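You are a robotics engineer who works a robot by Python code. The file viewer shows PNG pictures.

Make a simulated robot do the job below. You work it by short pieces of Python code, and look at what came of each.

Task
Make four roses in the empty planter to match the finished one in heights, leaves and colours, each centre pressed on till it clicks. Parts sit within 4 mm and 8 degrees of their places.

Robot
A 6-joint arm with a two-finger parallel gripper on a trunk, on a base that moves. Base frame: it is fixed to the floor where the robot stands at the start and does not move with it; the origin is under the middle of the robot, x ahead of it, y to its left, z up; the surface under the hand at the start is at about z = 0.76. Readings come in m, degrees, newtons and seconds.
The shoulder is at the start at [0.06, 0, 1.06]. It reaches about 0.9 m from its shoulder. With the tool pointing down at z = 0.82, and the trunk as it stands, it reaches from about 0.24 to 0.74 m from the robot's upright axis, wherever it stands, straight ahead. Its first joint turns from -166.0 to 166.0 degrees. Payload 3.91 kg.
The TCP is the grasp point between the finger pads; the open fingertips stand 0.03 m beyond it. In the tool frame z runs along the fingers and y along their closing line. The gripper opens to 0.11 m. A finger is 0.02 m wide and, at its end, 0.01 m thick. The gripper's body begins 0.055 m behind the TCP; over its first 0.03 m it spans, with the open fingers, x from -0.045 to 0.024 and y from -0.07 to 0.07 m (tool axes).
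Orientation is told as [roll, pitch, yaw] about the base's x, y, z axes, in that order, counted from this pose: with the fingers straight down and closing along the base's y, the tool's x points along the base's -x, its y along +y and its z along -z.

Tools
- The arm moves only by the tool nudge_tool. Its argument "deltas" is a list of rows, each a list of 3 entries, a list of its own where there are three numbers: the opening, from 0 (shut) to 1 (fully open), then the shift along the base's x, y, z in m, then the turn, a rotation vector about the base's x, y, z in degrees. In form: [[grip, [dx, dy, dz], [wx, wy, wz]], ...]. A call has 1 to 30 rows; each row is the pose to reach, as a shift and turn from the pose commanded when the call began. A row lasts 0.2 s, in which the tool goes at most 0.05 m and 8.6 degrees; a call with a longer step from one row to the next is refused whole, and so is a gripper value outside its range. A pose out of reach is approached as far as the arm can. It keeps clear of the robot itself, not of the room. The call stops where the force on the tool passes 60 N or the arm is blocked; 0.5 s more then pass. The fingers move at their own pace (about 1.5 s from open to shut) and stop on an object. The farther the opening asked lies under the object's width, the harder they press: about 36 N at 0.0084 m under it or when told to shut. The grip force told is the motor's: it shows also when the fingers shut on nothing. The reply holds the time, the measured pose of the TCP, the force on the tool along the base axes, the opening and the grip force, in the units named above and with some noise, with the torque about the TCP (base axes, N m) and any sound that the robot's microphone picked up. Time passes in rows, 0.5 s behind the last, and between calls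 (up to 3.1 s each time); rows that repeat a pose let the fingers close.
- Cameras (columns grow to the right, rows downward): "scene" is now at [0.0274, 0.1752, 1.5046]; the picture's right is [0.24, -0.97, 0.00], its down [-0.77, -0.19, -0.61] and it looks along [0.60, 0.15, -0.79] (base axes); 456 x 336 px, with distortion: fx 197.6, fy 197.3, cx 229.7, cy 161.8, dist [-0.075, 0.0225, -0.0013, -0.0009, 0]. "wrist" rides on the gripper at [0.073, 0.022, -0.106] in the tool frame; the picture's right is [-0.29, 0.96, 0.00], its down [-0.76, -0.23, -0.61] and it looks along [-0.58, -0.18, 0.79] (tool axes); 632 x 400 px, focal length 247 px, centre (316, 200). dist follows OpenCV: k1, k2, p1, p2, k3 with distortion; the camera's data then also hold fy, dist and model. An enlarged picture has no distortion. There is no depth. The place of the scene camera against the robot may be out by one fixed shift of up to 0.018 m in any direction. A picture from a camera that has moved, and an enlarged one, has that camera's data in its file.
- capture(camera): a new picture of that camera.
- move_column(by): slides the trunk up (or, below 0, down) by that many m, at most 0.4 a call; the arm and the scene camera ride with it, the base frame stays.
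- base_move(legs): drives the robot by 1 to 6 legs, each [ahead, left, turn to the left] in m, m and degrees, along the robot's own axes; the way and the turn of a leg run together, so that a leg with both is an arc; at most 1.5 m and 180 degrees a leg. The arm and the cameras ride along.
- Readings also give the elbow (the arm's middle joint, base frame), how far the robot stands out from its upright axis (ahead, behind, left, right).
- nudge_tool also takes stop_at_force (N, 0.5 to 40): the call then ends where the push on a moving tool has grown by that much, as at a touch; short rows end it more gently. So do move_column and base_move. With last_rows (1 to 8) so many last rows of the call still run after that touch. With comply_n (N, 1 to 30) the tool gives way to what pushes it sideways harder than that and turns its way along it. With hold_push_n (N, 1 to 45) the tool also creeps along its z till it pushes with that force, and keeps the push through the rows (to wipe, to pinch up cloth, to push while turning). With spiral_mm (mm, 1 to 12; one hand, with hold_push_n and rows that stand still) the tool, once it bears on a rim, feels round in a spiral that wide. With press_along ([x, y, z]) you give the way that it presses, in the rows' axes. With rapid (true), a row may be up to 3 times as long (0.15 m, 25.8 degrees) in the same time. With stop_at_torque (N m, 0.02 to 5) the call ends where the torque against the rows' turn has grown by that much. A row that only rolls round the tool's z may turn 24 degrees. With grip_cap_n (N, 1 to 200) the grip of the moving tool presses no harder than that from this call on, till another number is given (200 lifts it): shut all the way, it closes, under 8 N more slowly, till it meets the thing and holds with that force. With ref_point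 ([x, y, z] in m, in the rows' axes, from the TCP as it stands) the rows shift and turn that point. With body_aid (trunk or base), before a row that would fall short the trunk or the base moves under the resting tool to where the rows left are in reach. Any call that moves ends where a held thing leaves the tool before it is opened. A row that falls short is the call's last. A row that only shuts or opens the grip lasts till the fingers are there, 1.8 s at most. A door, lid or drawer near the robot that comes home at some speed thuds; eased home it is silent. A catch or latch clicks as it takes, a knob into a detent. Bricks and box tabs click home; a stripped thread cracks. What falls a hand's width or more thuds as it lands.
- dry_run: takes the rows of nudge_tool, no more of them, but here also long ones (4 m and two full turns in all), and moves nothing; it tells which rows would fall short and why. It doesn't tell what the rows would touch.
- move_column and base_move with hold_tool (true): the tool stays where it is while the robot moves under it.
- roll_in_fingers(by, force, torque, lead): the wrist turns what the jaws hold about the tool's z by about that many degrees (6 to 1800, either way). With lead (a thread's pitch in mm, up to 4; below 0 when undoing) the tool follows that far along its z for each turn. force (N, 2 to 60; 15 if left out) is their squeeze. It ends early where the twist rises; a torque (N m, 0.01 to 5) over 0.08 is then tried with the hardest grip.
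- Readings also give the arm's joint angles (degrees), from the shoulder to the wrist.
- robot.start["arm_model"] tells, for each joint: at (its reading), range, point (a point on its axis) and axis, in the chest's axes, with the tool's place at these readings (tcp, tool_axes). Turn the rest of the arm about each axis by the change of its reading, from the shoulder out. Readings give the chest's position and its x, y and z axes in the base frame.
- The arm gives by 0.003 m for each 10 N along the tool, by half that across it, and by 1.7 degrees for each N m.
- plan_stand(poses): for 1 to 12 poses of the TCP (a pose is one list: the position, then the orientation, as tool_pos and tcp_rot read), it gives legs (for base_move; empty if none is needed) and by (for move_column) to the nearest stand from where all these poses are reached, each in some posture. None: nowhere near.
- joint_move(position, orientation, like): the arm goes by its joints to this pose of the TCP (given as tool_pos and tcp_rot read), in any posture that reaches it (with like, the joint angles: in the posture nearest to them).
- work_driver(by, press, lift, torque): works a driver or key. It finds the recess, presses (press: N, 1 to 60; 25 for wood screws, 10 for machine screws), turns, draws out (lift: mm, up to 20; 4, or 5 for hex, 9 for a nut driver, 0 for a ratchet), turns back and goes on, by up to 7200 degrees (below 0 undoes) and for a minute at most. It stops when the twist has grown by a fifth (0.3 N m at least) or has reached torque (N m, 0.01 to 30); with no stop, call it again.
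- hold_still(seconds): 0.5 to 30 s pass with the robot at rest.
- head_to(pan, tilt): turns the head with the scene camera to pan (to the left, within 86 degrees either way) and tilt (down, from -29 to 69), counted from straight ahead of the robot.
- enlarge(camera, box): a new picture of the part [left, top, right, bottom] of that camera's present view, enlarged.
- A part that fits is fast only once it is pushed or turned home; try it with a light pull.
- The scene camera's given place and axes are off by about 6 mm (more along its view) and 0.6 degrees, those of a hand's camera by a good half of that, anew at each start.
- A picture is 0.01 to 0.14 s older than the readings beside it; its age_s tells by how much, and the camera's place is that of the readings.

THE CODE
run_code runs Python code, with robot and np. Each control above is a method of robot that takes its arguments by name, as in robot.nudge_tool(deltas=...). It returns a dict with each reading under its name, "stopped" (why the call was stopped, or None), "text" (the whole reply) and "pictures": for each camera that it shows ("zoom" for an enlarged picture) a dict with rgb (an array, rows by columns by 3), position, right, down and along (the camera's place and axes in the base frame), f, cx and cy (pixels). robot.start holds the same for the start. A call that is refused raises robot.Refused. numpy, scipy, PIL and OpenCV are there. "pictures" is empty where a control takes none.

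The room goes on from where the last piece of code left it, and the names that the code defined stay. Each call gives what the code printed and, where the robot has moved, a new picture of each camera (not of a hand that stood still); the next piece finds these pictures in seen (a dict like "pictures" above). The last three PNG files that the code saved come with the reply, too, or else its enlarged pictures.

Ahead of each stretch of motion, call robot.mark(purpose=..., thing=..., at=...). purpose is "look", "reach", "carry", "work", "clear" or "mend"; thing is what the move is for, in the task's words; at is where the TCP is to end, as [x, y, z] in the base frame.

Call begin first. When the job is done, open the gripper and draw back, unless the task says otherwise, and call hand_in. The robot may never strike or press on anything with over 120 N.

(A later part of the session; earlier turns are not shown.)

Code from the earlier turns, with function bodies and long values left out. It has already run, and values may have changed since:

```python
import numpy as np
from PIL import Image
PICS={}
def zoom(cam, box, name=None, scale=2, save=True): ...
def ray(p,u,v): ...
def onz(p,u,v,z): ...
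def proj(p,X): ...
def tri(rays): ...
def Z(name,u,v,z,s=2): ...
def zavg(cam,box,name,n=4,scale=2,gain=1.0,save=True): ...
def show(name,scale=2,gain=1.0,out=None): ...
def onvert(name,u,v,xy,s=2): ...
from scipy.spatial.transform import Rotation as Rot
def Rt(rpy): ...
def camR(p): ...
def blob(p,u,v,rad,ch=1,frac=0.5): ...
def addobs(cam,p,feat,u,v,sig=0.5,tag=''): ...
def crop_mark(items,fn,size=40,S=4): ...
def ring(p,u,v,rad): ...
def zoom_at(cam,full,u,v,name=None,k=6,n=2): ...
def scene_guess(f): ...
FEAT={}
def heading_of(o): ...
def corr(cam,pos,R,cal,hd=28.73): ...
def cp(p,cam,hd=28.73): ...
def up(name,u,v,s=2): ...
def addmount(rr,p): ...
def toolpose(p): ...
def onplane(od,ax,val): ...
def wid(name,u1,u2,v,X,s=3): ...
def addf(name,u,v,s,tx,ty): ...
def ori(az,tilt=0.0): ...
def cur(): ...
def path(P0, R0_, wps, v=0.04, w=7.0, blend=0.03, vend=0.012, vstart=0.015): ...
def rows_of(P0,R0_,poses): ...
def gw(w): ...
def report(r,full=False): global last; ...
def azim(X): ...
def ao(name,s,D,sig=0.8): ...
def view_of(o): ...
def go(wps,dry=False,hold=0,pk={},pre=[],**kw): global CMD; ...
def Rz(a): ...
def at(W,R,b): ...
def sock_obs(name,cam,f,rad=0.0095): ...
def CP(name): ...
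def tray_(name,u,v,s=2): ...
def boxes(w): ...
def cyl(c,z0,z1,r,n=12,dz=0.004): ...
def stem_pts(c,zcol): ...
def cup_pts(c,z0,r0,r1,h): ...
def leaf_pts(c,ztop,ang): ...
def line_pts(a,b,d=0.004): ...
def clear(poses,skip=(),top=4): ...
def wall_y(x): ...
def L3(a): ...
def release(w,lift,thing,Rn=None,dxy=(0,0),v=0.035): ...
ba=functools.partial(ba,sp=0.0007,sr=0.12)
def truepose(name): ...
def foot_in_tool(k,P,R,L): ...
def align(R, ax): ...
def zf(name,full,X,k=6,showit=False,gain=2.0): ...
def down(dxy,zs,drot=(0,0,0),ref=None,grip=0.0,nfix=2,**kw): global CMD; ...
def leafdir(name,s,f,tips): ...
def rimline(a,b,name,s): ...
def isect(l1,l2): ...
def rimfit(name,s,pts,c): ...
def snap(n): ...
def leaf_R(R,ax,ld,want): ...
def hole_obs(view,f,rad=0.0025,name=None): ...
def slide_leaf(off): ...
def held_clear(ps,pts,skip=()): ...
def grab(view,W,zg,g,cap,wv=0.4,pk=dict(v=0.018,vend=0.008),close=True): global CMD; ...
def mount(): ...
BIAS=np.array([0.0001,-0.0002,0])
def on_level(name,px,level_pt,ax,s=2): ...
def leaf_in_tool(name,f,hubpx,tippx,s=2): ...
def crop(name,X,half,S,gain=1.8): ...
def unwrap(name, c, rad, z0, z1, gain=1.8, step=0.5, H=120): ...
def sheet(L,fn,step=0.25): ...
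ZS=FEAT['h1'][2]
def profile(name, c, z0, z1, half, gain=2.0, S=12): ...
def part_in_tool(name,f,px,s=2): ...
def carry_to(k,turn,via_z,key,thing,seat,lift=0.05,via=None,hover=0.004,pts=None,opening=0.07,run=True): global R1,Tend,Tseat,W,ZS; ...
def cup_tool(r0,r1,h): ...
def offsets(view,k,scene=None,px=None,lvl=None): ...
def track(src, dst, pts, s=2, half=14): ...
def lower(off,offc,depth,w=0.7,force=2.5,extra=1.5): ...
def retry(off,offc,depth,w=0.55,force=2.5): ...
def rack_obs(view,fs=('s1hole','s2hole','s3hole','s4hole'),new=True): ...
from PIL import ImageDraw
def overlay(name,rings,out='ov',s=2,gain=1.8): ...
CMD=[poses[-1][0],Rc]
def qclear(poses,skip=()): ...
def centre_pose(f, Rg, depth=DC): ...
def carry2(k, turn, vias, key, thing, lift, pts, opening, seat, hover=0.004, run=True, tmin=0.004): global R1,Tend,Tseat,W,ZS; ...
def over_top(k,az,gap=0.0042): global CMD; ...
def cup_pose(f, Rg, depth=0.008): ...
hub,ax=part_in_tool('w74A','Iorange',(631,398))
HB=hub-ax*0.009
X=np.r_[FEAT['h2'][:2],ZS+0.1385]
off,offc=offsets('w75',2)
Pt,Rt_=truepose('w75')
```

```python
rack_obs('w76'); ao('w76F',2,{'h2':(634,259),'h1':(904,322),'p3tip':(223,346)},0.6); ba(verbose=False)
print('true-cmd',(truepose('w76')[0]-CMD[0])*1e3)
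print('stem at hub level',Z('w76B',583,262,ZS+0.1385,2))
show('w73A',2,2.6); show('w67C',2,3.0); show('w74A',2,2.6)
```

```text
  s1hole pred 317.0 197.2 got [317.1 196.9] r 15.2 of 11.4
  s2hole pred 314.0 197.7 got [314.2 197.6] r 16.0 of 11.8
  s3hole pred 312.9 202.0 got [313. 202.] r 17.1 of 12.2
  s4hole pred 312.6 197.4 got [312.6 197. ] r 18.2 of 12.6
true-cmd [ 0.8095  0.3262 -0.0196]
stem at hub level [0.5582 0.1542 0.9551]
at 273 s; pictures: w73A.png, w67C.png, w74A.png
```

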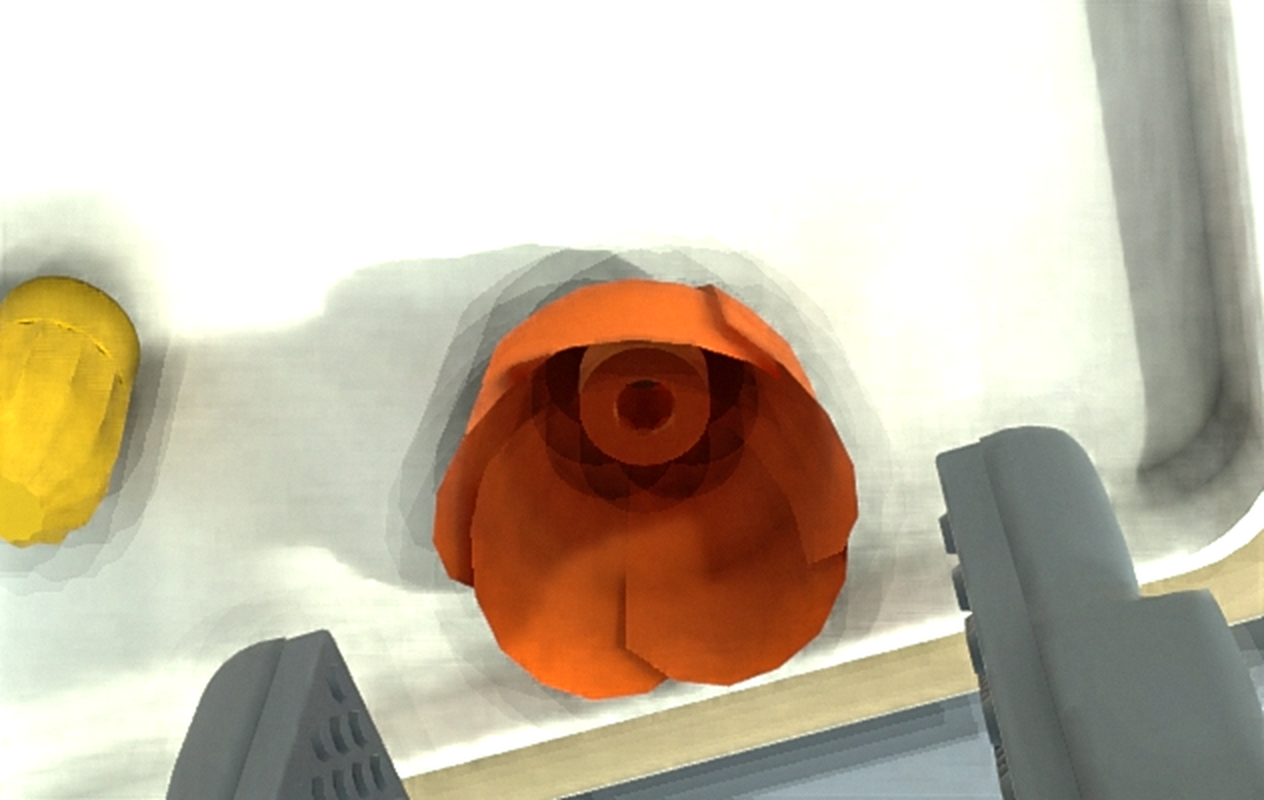

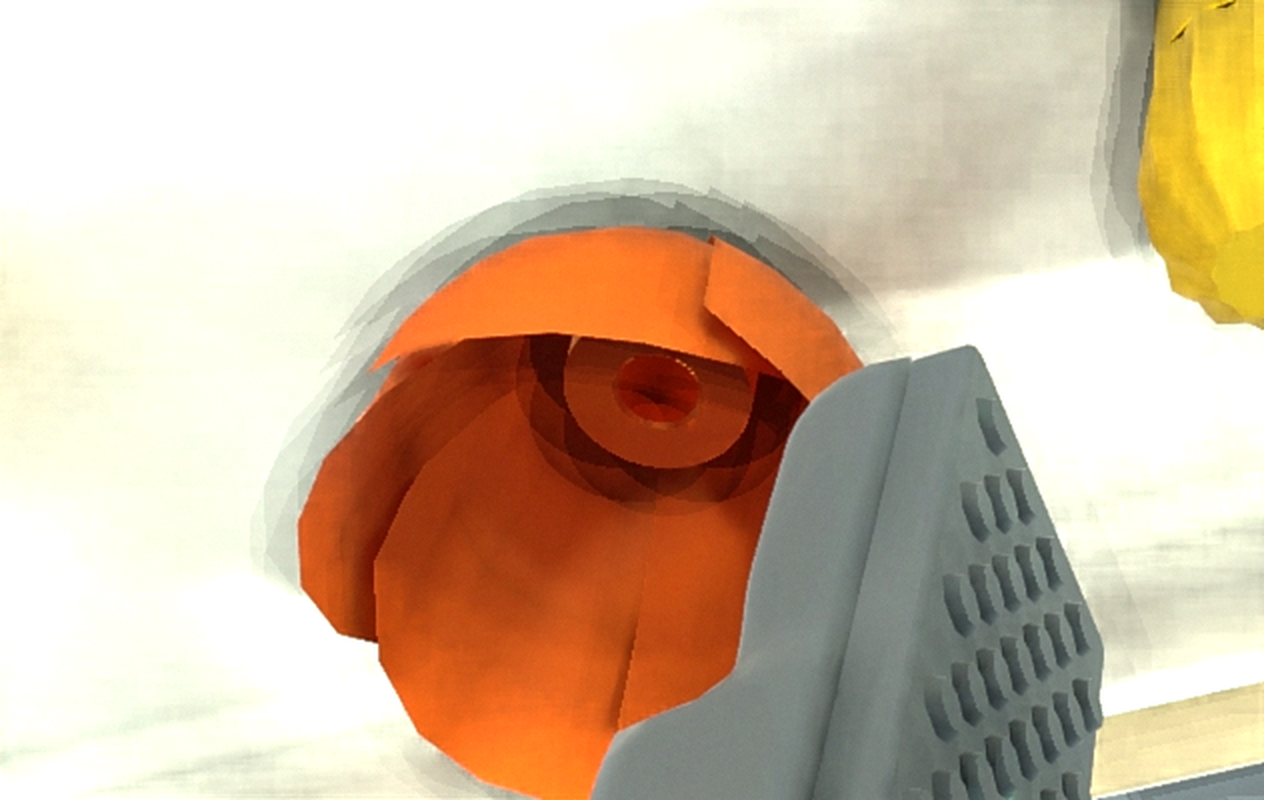

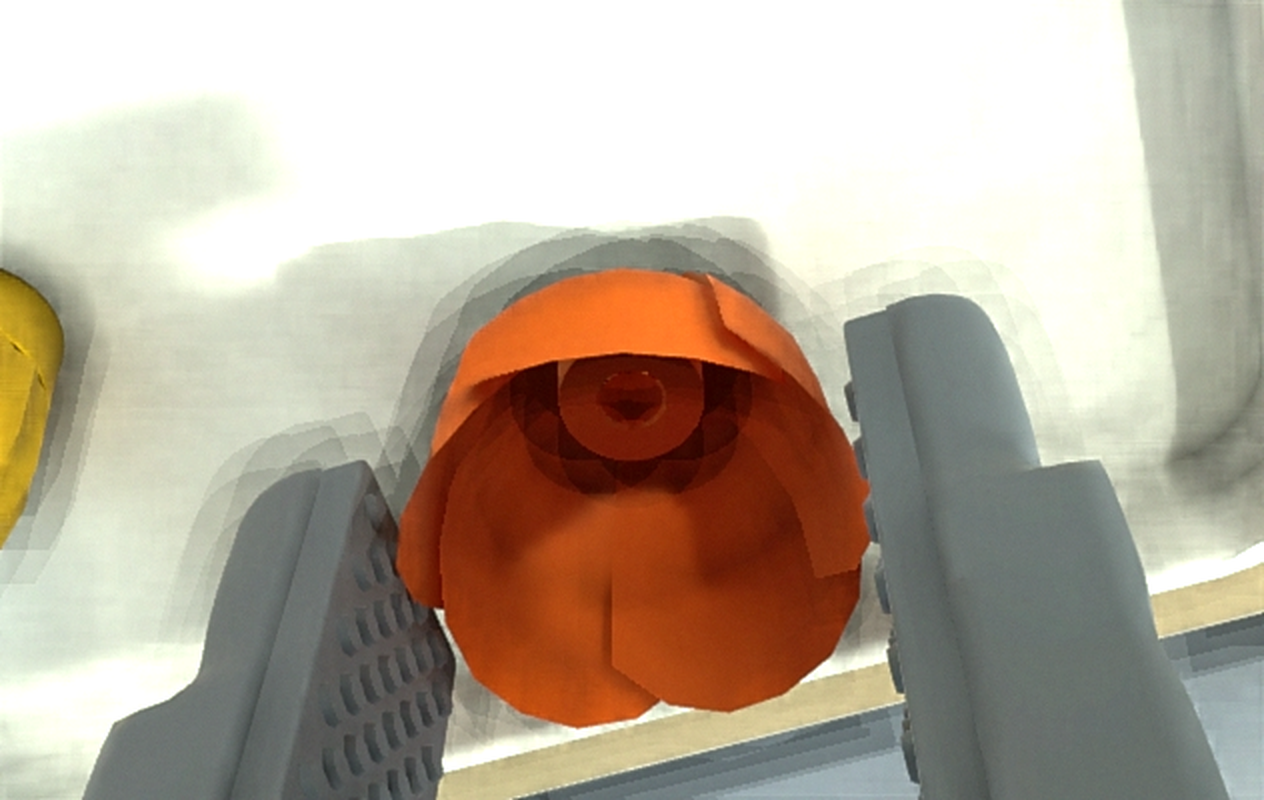

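```python
from scipy.optimize import least_squares
def corner(par,t,k):
    r_,h_,ph=par[:3] if t=='A' else par[3:6]
    a=ph+k*2*np.pi/5; return np.array([r_*np.cos(a),r_*np.sin(a),h_])
def px2(name,X): return proj(CP(name),X)[0]*2+0.5
c0=np.r_[FEAT['Iorange'][:2],FEAT['Iorange'][2]-0.009]
# k grows with the angle about z
obs=[('w67C','A',0,(705,305)),('w67C','A',1,(370,372)),('w67C','B',0,(618,730)),('w68C','A',0,(668,332)),('w68C','A',1,(300,403)),('w68C','B',0,(582,768)),
     ('w73A','A',0,(724,319)),('w73A','B',0,(626,648)),('w73A','B',1,(810,561))]
f=lambda p: np.concatenate([px2(n,c0+corner(p,t,k))-uv for n,t,k,uv in obs])
s=least_squares(f,[0.017,0.025,np.radians(-100),0.015,0.025,np.radians(100)],x_scale=[1e-3,1e-3,.05]*2); CUPP=s.x
print(CUPP[[0,1,3,4]]*1e3,np.degrees(CUPP[[2,5]]),f(s.x).round(1))
def pxt(name,Xt):
    P,R=truepose(name); return proj(CP(name),P+np.atleast_2d(Xt)@R.T)*2+0.5
P,R=truepose('w74'); Rc0=R.T; t0=R.T@(c0-P)
def fit_pose(obs,x0=np.zeros(6),ring=None,prior=None):
    def f(x):
        Rr=Rot.from_rotvec(x[:3]).as_matrix()@Rc0; t=t0+x[3:]
        e=[pxt(n,t+Rr@(corner(CUPP,tp,k) if tp!='H' else np.array([0,0,0.009])))[0]-uv for n,tp,k,uv in obs]
        if ring:
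            n,r_,pts=ring; a=np.linspace(0,2*np.pi,720); q=pxt(n,t+np.c_[r_*np.cos(a),r_*np.sin(a),0*a]@Rr.T)
            e.append([np.min(np.linalg.norm(q-p,axis=1)) for p in pts])
        if prior: e.append(prior(Rr,t))
        return np.concatenate(e)
    s=least_squares(f,x0,x_scale=[.02]*3+[1e-3]*3); x=s.x; Rr=Rot.from_rotvec(x[:3]).as_matrix()@Rc0
    print('turn deg',np.degrees(x[:3]).round(1),'shift',(x[3:]*1e3).round(2),'res',f(x).round(1)); return Rr,t0+x[3:],x
Ra,ta,xa=fit_pose([('w74A','A',0,(724,331)),('w74A','B',0,(612,663)),('w74A','B',1,(816,577)),('w74A','A',1,(462,400)),('w74A','H',0,(631,398))])
Rb,tb,xb=fit_pose([('w76A','A',0,(733,418)),('w76A','B',0,(616,670)),('w76A','B',1,(815,585)),('w76A','A',1,(457,497)),('w76B','A',0,(787,539)),('w76B','A',1,(371,657))],x0=np.array([0,0.3,0,0.007,0,0]))
print('axis',Ra[:,2],Rb[:,2],'bottom',ta*1e3,tb*1e3)
P,R=truepose('w76'); print('world axis',R@Rb[:,2],'bottom',P+R@tb,(P+R@tb)[2]-ZS)
ax0,HB0,hub0=ax,HB,hub
ax=Rb[:,2]; HB=tb; hub=HB+ax*0.009
overlay('w76B',[(HB,0.006),(HB,0.0026)],gain=2.4)
```

```text
[17.092  23.869  15.8577 24.218 ] [-134.2556   59.4478] [-3.1 -1.5 -1.  -0.9 -0.2 -0.1  2.2 -0.3  0.5  0.3  1.3 -0.5  0.6  3.3 -0.  -0.8  0.5  2.5]
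turn deg [0.6 1.5 0. ] shift [-1.04 -0.27  3.19] res [ 1.2  2.1  1.7  0.  -0.3 -1.2 -1.7 -2.  -0.8  1.1]
turn deg [ 1.7 21.6 -1.1] shift [ 9.3  -0.42 -3.94] res [ 1.6 -0.5 -2.6 -0.3  2.7  0.3  0.6 -0.1 -2.3  0.1  0.7  0.4]
axis [-0.1628  0.0119 -0.9866] [-0.4922  0.0345 -0.8698] bottom [ 2.9004 -0.3885 54.0683] [13.2401 -0.5463 46.9452]
world axis [0.2942 0.2162 0.931 ] bottom [0.5561 0.1528 0.9723] 0.1557003773207789
at 273 s; pictures: ov.png
```

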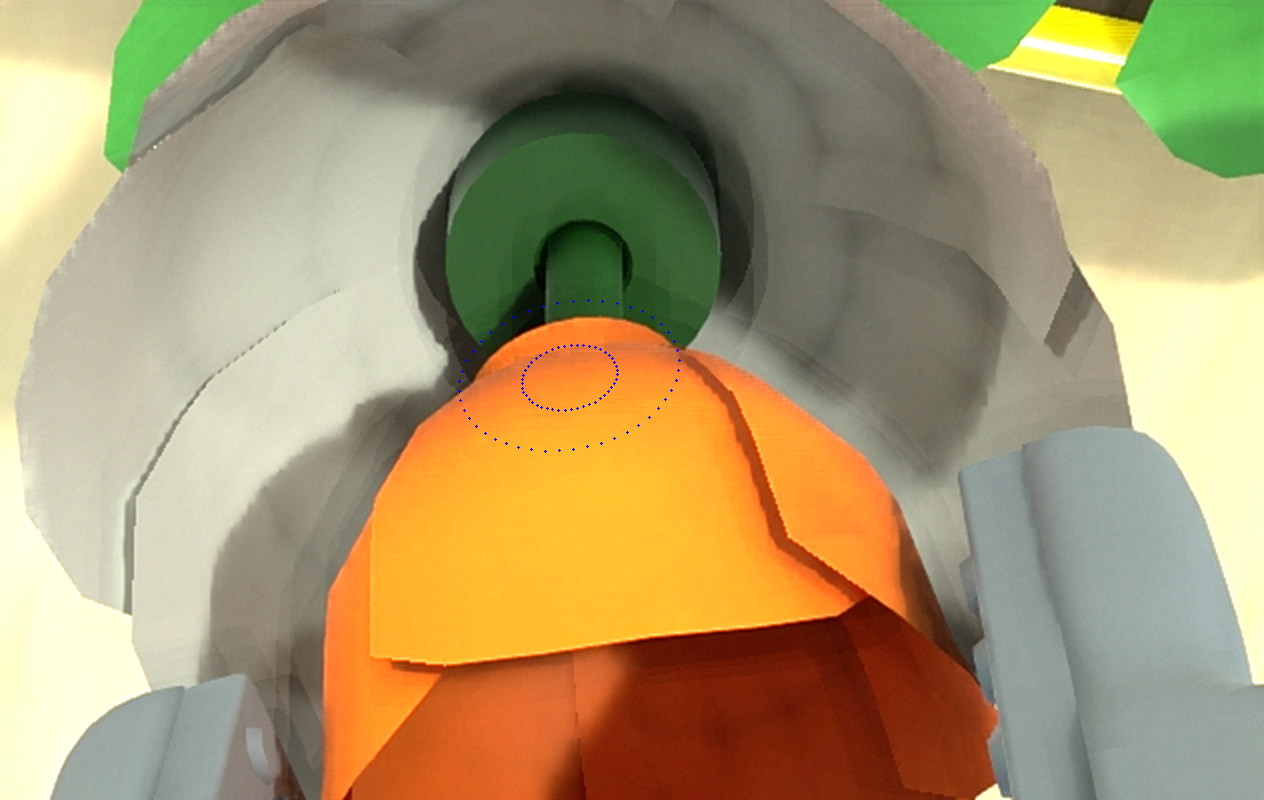

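```python
piv=HB0+ax0*0.025
ob=[('w76A','A',0,(733,418)),('w76A','B',0,(616,670)),('w76A','B',1,(815,585)),('w76A','A',1,(457,497)),('w76B','A',0,(787,539)),('w76B','A',1,(371,657))]
Rb,tb,xb=fit_pose(ob,x0=xb,ring=('w76B',0.0059,[(597,318),(520,336),(480,374),(655,331)]),prior=lambda Rr,t:(t+Rr[:,2]*0.025-piv)/0.001*3)
ax=Rb[:,2]; HB=tb; hub=HB+ax*0.009
print('pivot',piv*1e3,(HB+ax*0.025)*1e3)
P,R=truepose('w76'); print('axis',ax,'HB',HB*1e3,'world axis',R@ax,'bottom',P+R@tb,(P+R@tb)[2]-ZS)
overlay('w76B',[(HB,0.0059),(HB,0.0026)],gain=2.4)
def sover(name,view,rings,extra=[],out='sov',gain=1.7):
    P,R=truepose(view); a=np.clip(PICS[name]['rgb']*gain,0,255).astype(np.uint8)
    im=Image.fromarray(a).resize((a.shape[1]*3,a.shape[0]*3),Image.LANCZOS); d=ImageDraw.Draw(im)
    e1=np.cross([0,1.,0],ax); e1/=np.linalg.norm(e1); e2=np.cross(ax,e1)
    pts=[P+R@(c+r_*(np.cos(t)*e1+np.sin(t)*e2)) for c,r_ in rings for t in np.linspace(0,2*np.pi,30)]+list(extra)
    for u,v in proj(CP(name),np.array(pts))*3+1: d.ellipse([u-1,v-1,u+1,v+1],fill=(0,0,255))
    im.crop((400,250,1000,750)).resize((1200,1000),Image.LANCZOS).save(out+'.png')
sover('s76A','w76',[(HB,0.0059)],extra=[np.array([0.5582,0.1542,ZS+0.1385]),np.array([0.5578,0.1538,ZS+0.1548])]+[P+R@(tb+Rb@corner(CUPP,'A',k)) for k in range(5)])
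```

```text
turn deg [ 1.3 20.1 -1.3] shift [ 7.76 -0.54 -2.19] res [-0.2  0.1  0.6  4.1  3.4  5.1  2.7 -1.1 -5.1  0.9  3.9 -1.1  2.6  2.   2.1  0.2 -2.5 -0.9  1.5]
pivot [ 0.8063  0.3665 26.1347] [-0.0177  0.0798 26.6214]
axis [-0.4686  0.0297 -0.8829] HB [11.6985 -0.6615 48.6936] world axis [0.2751 0.1992 0.9406] bottom [0.5577 0.1536 0.9708] 0.15418903236167603
at 273 s; pictures: ov.png, sov.png
```

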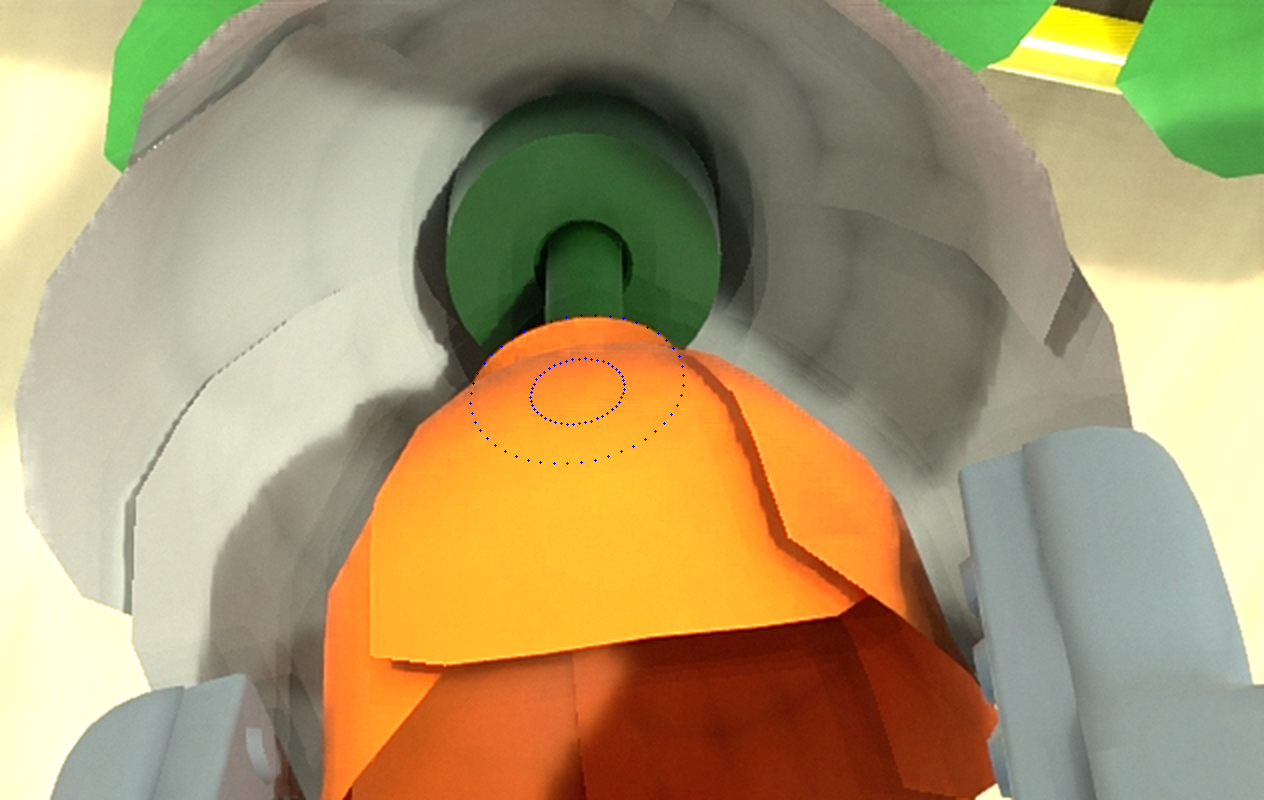

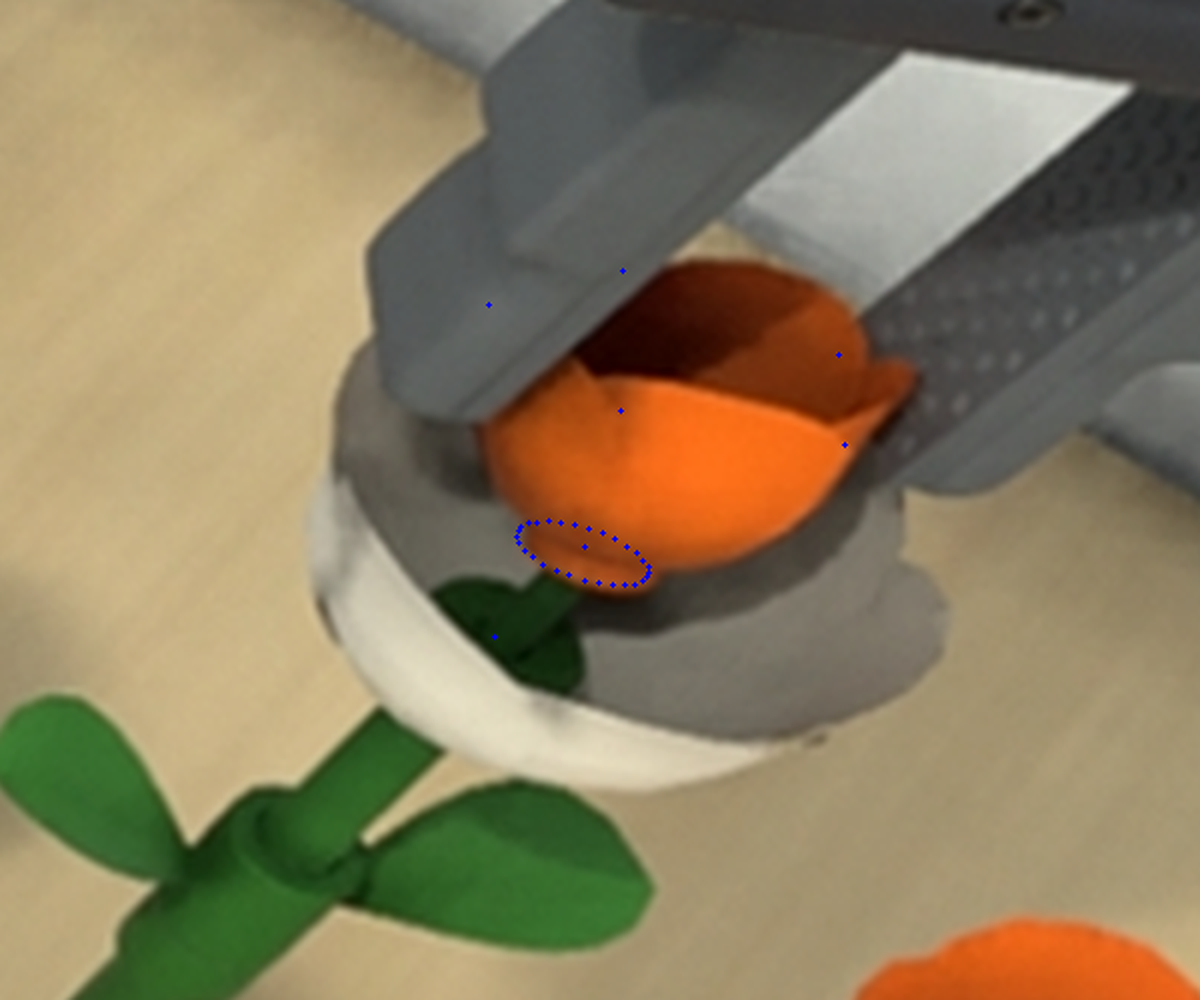

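```python
P0,Rc=CMD; Pt,Rt_=truepose('w76')
dR=Rot.from_matrix(align(Rt_,ax)@Rt_.T).as_rotvec()
B0=P0+Rc@HB; goal=np.r_[np.mean([FEAT[f][:2] for f in ('h2','p2sh','p2tip')],0),B0[2]]-BIAS
print('turn',np.degrees(dR),'B0',B0,'goal',goal)
poses=[]
for t,dz in ((0.08,0),(0.24,0),(0.42,0),(0.6,0),(0.78,-0.0002),(0.92,-0.0006),(1,-0.0012)):
    R=Rot.from_rotvec(dR*t).as_matrix()@Rc; B=B0+(goal-B0)*t+[0,0,dz]; poses.append((B-R@HB,R,0.0))
o=clear(poses); print(robot.dry_run(deltas=rows_of(P0,Rc,poses))['text'])
for d in (4,5,6,7): print(d,end=' '); clear([(poses[-1][0]-[0,0,d*1e-3],poses[-1][1],gw(0.036))],top=2)
assert min(v[0] for v in o.values())>0.002
robot.mark(purpose='mend',thing='orange inner petals',at=L3(poses[-1][0]))
r=robot.nudge_tool(deltas=rows_of(P0,Rc,poses),stop_at_force=3.0,grip_cap_n=18); P,R=report(r)
CMD=[poses[-1][0],poses[-1][1]] if not r['stopped'] else [P,R]
snap(77)
zf('w77B','w77',FEAT['p2tip']+[0,0,0.004],k=6,showit=False); overlay('w77B',[(HB,0.0059),(HB,0.0026)],gain=2.4)
zf('w77F','w77',FEAT['h2']+[0,0,0.06],k=2,showit=True,gain=2.2)
zf('s77A','s77',FEAT['p2tip'],k=6,showit=True,gain=1.6)
```

```text
turn [ 11.4124 -15.7633   0.    ] B0 [0.5566 0.1532 0.9708] goal [0.5624 0.1578 0.9708]
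clearance mm: [('o2', np.float64(4.2), 'tip', 6), ('p2', np.float64(21.0), 'tip', 6), ('o3', np.float64(58.7), 'tip', 6), ('l2', np.float64(63.2), 'tip', 6)]
every row is in reach
4 clearance mm: [('o2', np.float64(0.7), 'tip', 0), ('p2', np.float64(18.7), 'tip', 0)]
5 clearance mm: [('o2', np.float64(0.5), 'tip', 0), ('p2', np.float64(18.2), 'tip', 0)]
6 clearance mm: [('o2', np.float64(0.5), 'tip', 0), ('p2', np.float64(17.7), 'tip', 0)]
7 clearance mm: [('o2', np.float64(0.4), 'tip', 0), ('p2', np.float64(17.3), 'tip', 0)]
t: 274.3 | tool_pos: [0.5525, 0.1494, 1.0184] | tcp_rot: [1.9, -27.5, 30.1] | ft_force: [-0.2, -0.5, 0.0] | moment: [-0.02, 0.03, -0.04] | width: 0.0354 | gripper_force: 16.5 | joint angles: [29.4, 25.4, 0.0, 96.1, 25.4, 38.3, -48.8] | joints allow a turn about the tool's z of: [220.0, -120.0]
  pose [0.5534 0.1512 1.0174] [  1.92 -27.41  30.21] stopped: None
at 274 s; pictures: scene, wrist, ov.png, w77F.png, s77A.png
```

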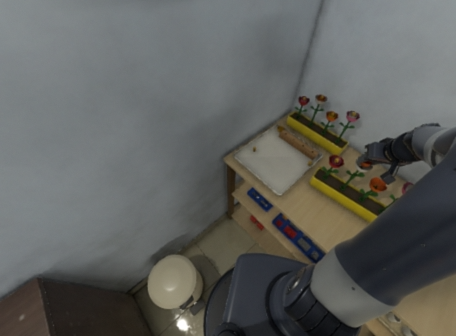

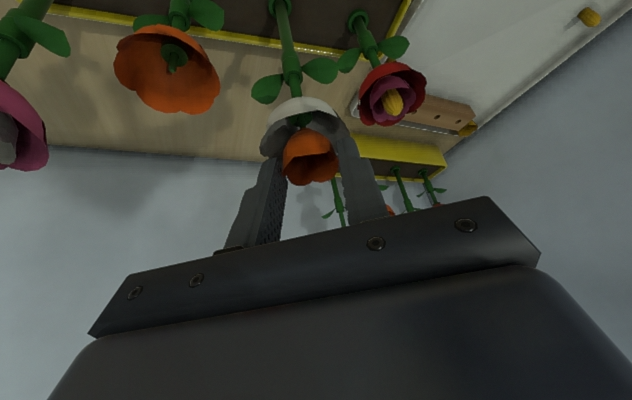

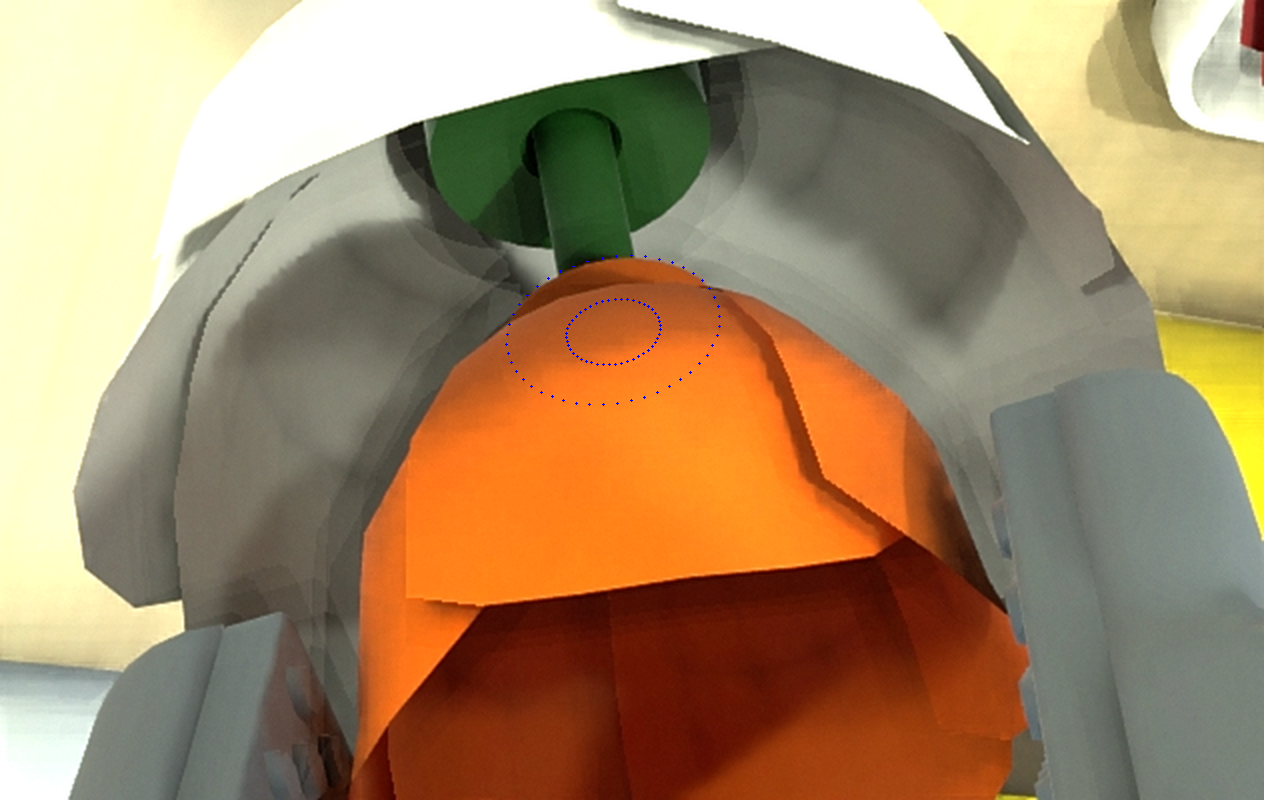

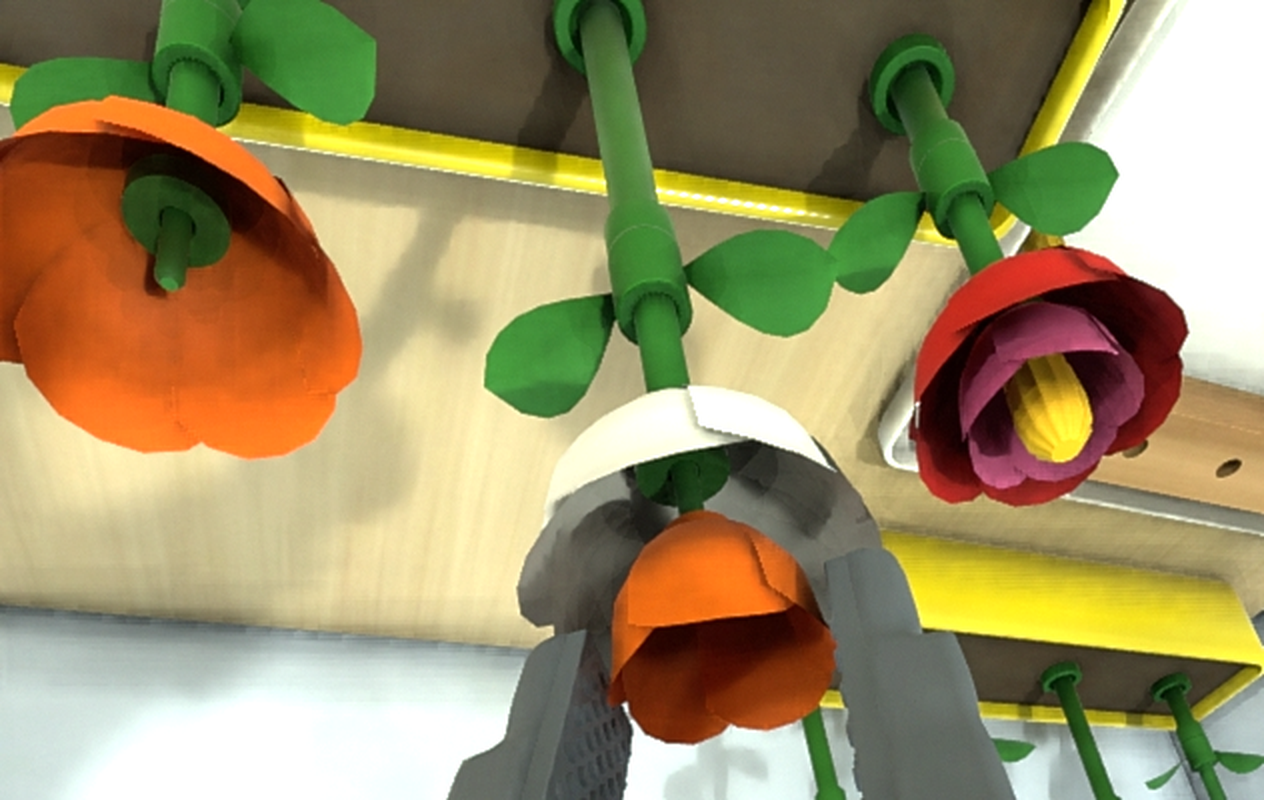

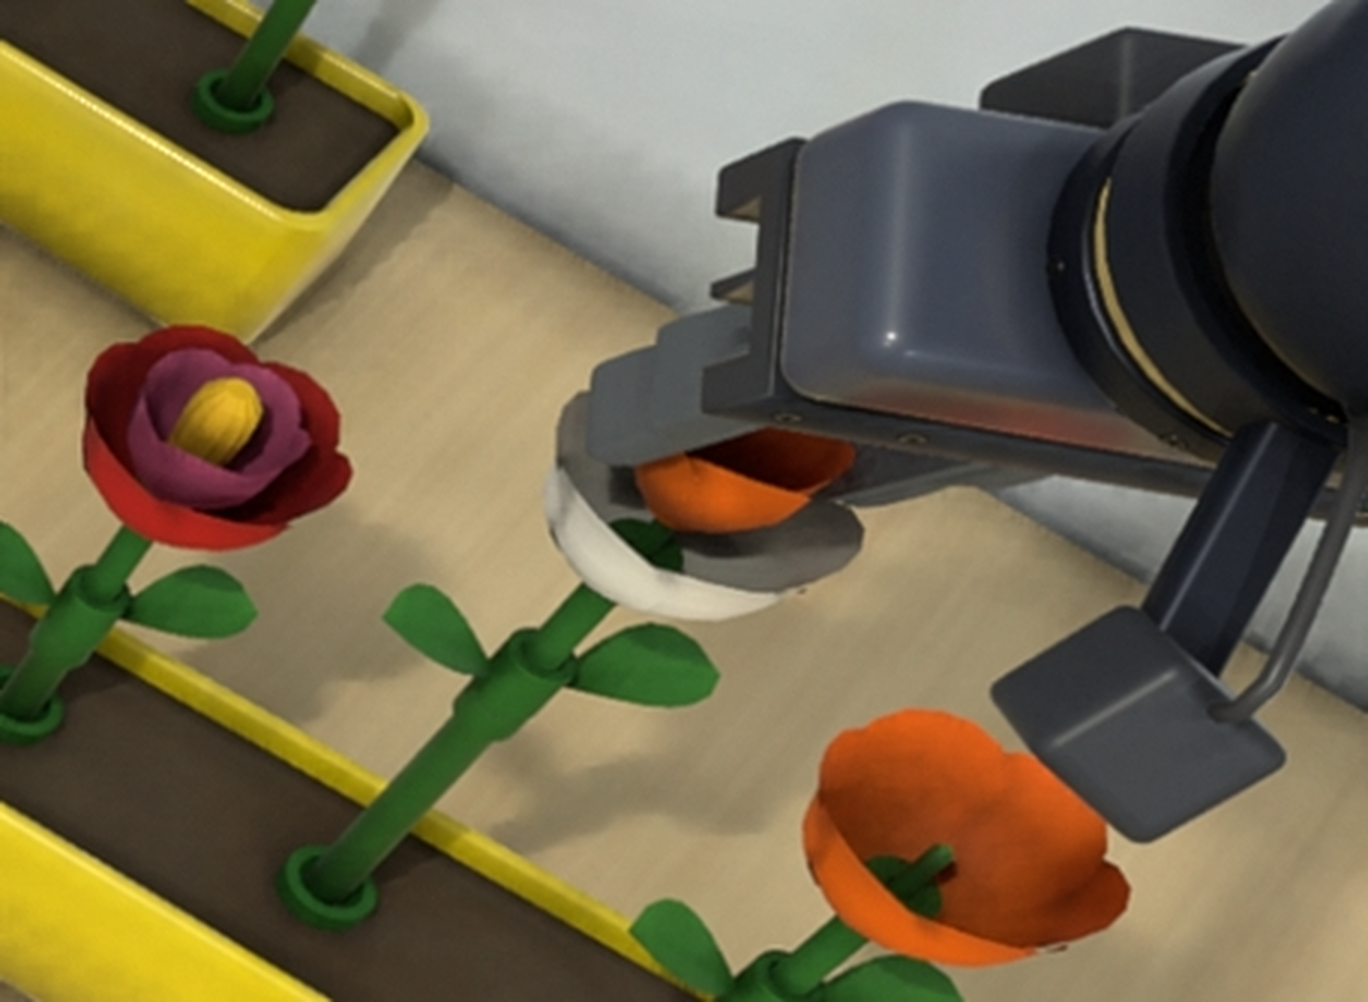

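```python
P,R=cur(); print('bottom now',((P+R@HB)[2]-ZS)*1e3)
robot.mark(purpose='carry',thing='orange inner petals',at=L3(CMD[0]-[0,0,0.005]))
r=down((0,0),-np.array([1,2.2,3.4,4.4,5.0])*1e-3,stop_at_force=2.0)
P,R=cur(); print('bottom now',((P+R@HB)[2]-ZS)*1e3)
snap(78)
zf('w78B','w78',FEAT['p2tip']+[0,0,0.004],k=6,showit=False); overlay('w78B',[(HB,0.0059),(HB,0.0026)],gain=2.4)
zf('s78A','s78',FEAT['p2tip'],k=6,showit=True,gain=1.6)
```

```text
bottom now 152.20310527309033
t: 275.5 | tool_pos: [0.5523, 0.1497, 1.0144] | tcp_rot: [1.9, -27.5, 30.1] | ft_force: [-0.9, 0.6, -0.3] | moment: [0.02, 0.02, 0.0] | width: 0.0354 | gripper_force: 16.7 | joint angles: [29.4, 25.8, 0.0, 96.4, 25.8, 37.6, -49.2] | joints allow a turn about the tool's z of: [220.0, -120.0]
  pose [0.5518 0.1512 1.0145] [  1.85 -27.48  30.32] stopped: None
  err mm [-0.84  0.29  1.22] deg [ 0.06 -0.17 -0.12] 5 rows
bottom now 149.28429412515044
at 276 s; pictures: scene, wrist, ov.png, s78A.png
```

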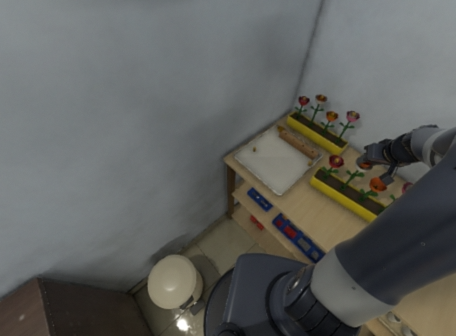

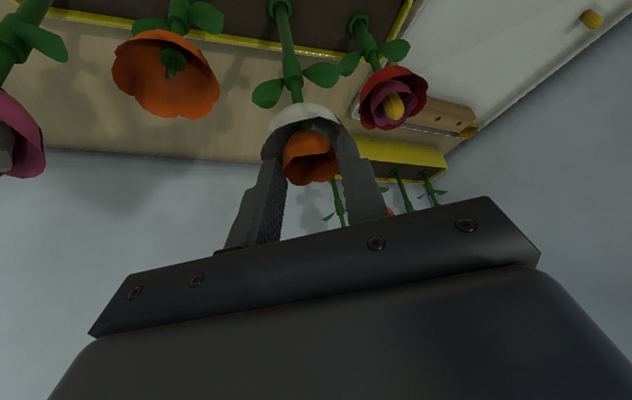

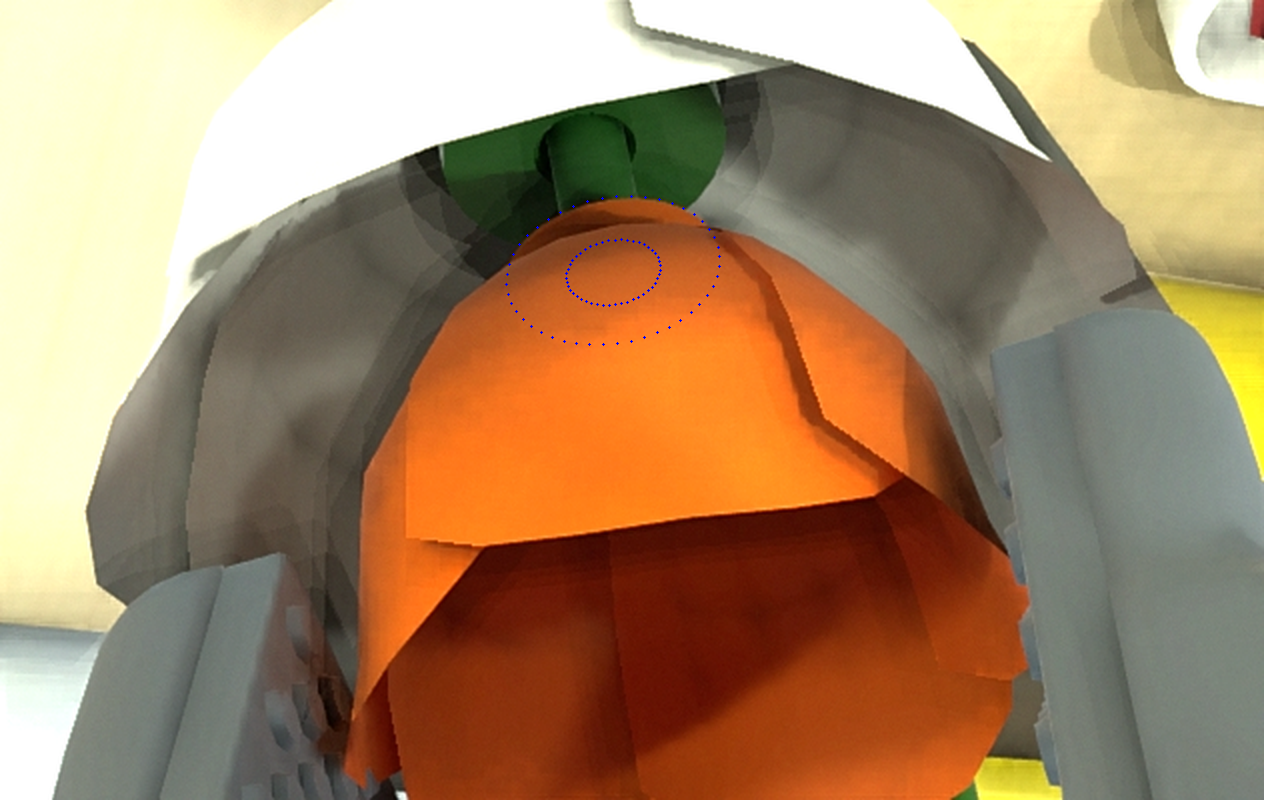

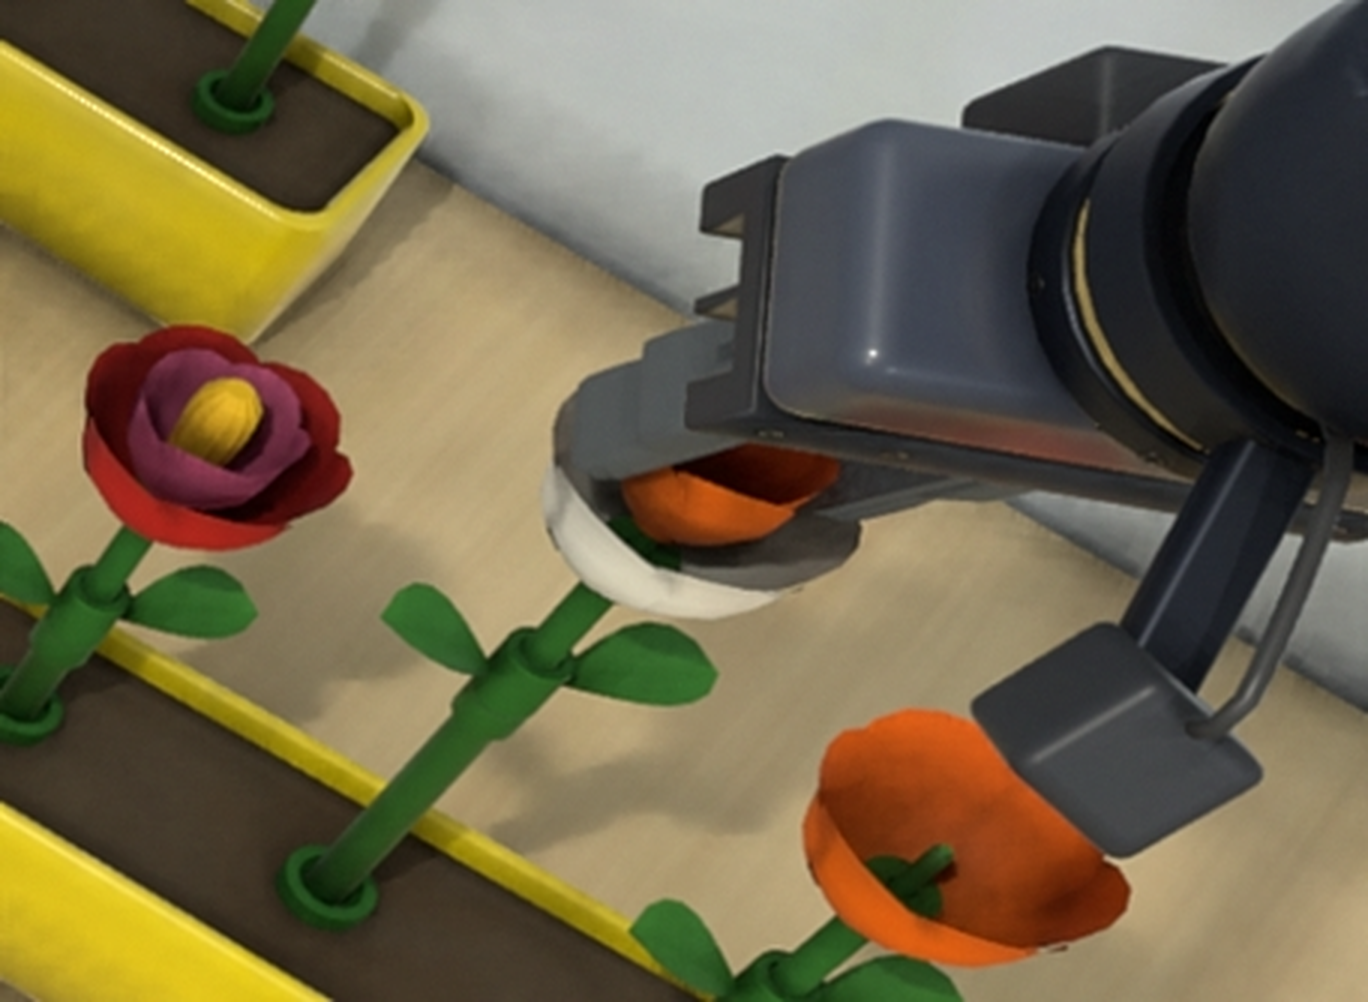

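```python
r=release(0.041,0.035,'orange inner petals',Rn=ori(33,17),dxy=(0.002,0.002),v=0.03)
snap(79)
zf('w79B','w79',FEAT['p2tip'],k=6,showit=True,gain=2.4)
zf('w79F','w79',FEAT['h2']+[0,0,0.06],k=2,showit=True,gain=2.2)
zf('s79A','s79',FEAT['p2tip'],k=6,showit=True,gain=1.6)
for f in ['h1','h2','h3','p3tip']: print(f,(proj(CP('w79F'),FEAT[f])[0]*2+0.5).round(1))
```

```text
t: 277.0 | tool_pos: [0.5555, 0.1519, 1.0505] | tcp_rot: [-0.3, -17.0, 32.9] | ft_force: [-0.5, -0.4, 0.3] | moment: [-0.02, 0.01, 0.0] | width: 0.0415 | gripper_force: 0.2 | joint angles: [26.2, 25.5, 0.0, 86.7, 10.4, 53.2, -35.4] | joints allow a turn about the tool's z of: [200.0, -130.0]
  pose [0.5558 0.1526 1.0508] [ -0.29 -17.    32.86] stopped: None
  err mm [ 1.22 -0.37  2.58] deg [-0.23 -0.16 -0.23] 4 rows
h1 [887.5 185.4]
h2 [622.9 113.2]
h3 [314.6  28.5]
p3tip [239.6 216.9]
at 277 s; pictures: scene, wrist, w79B.png, w79F.png, s79A.png
```

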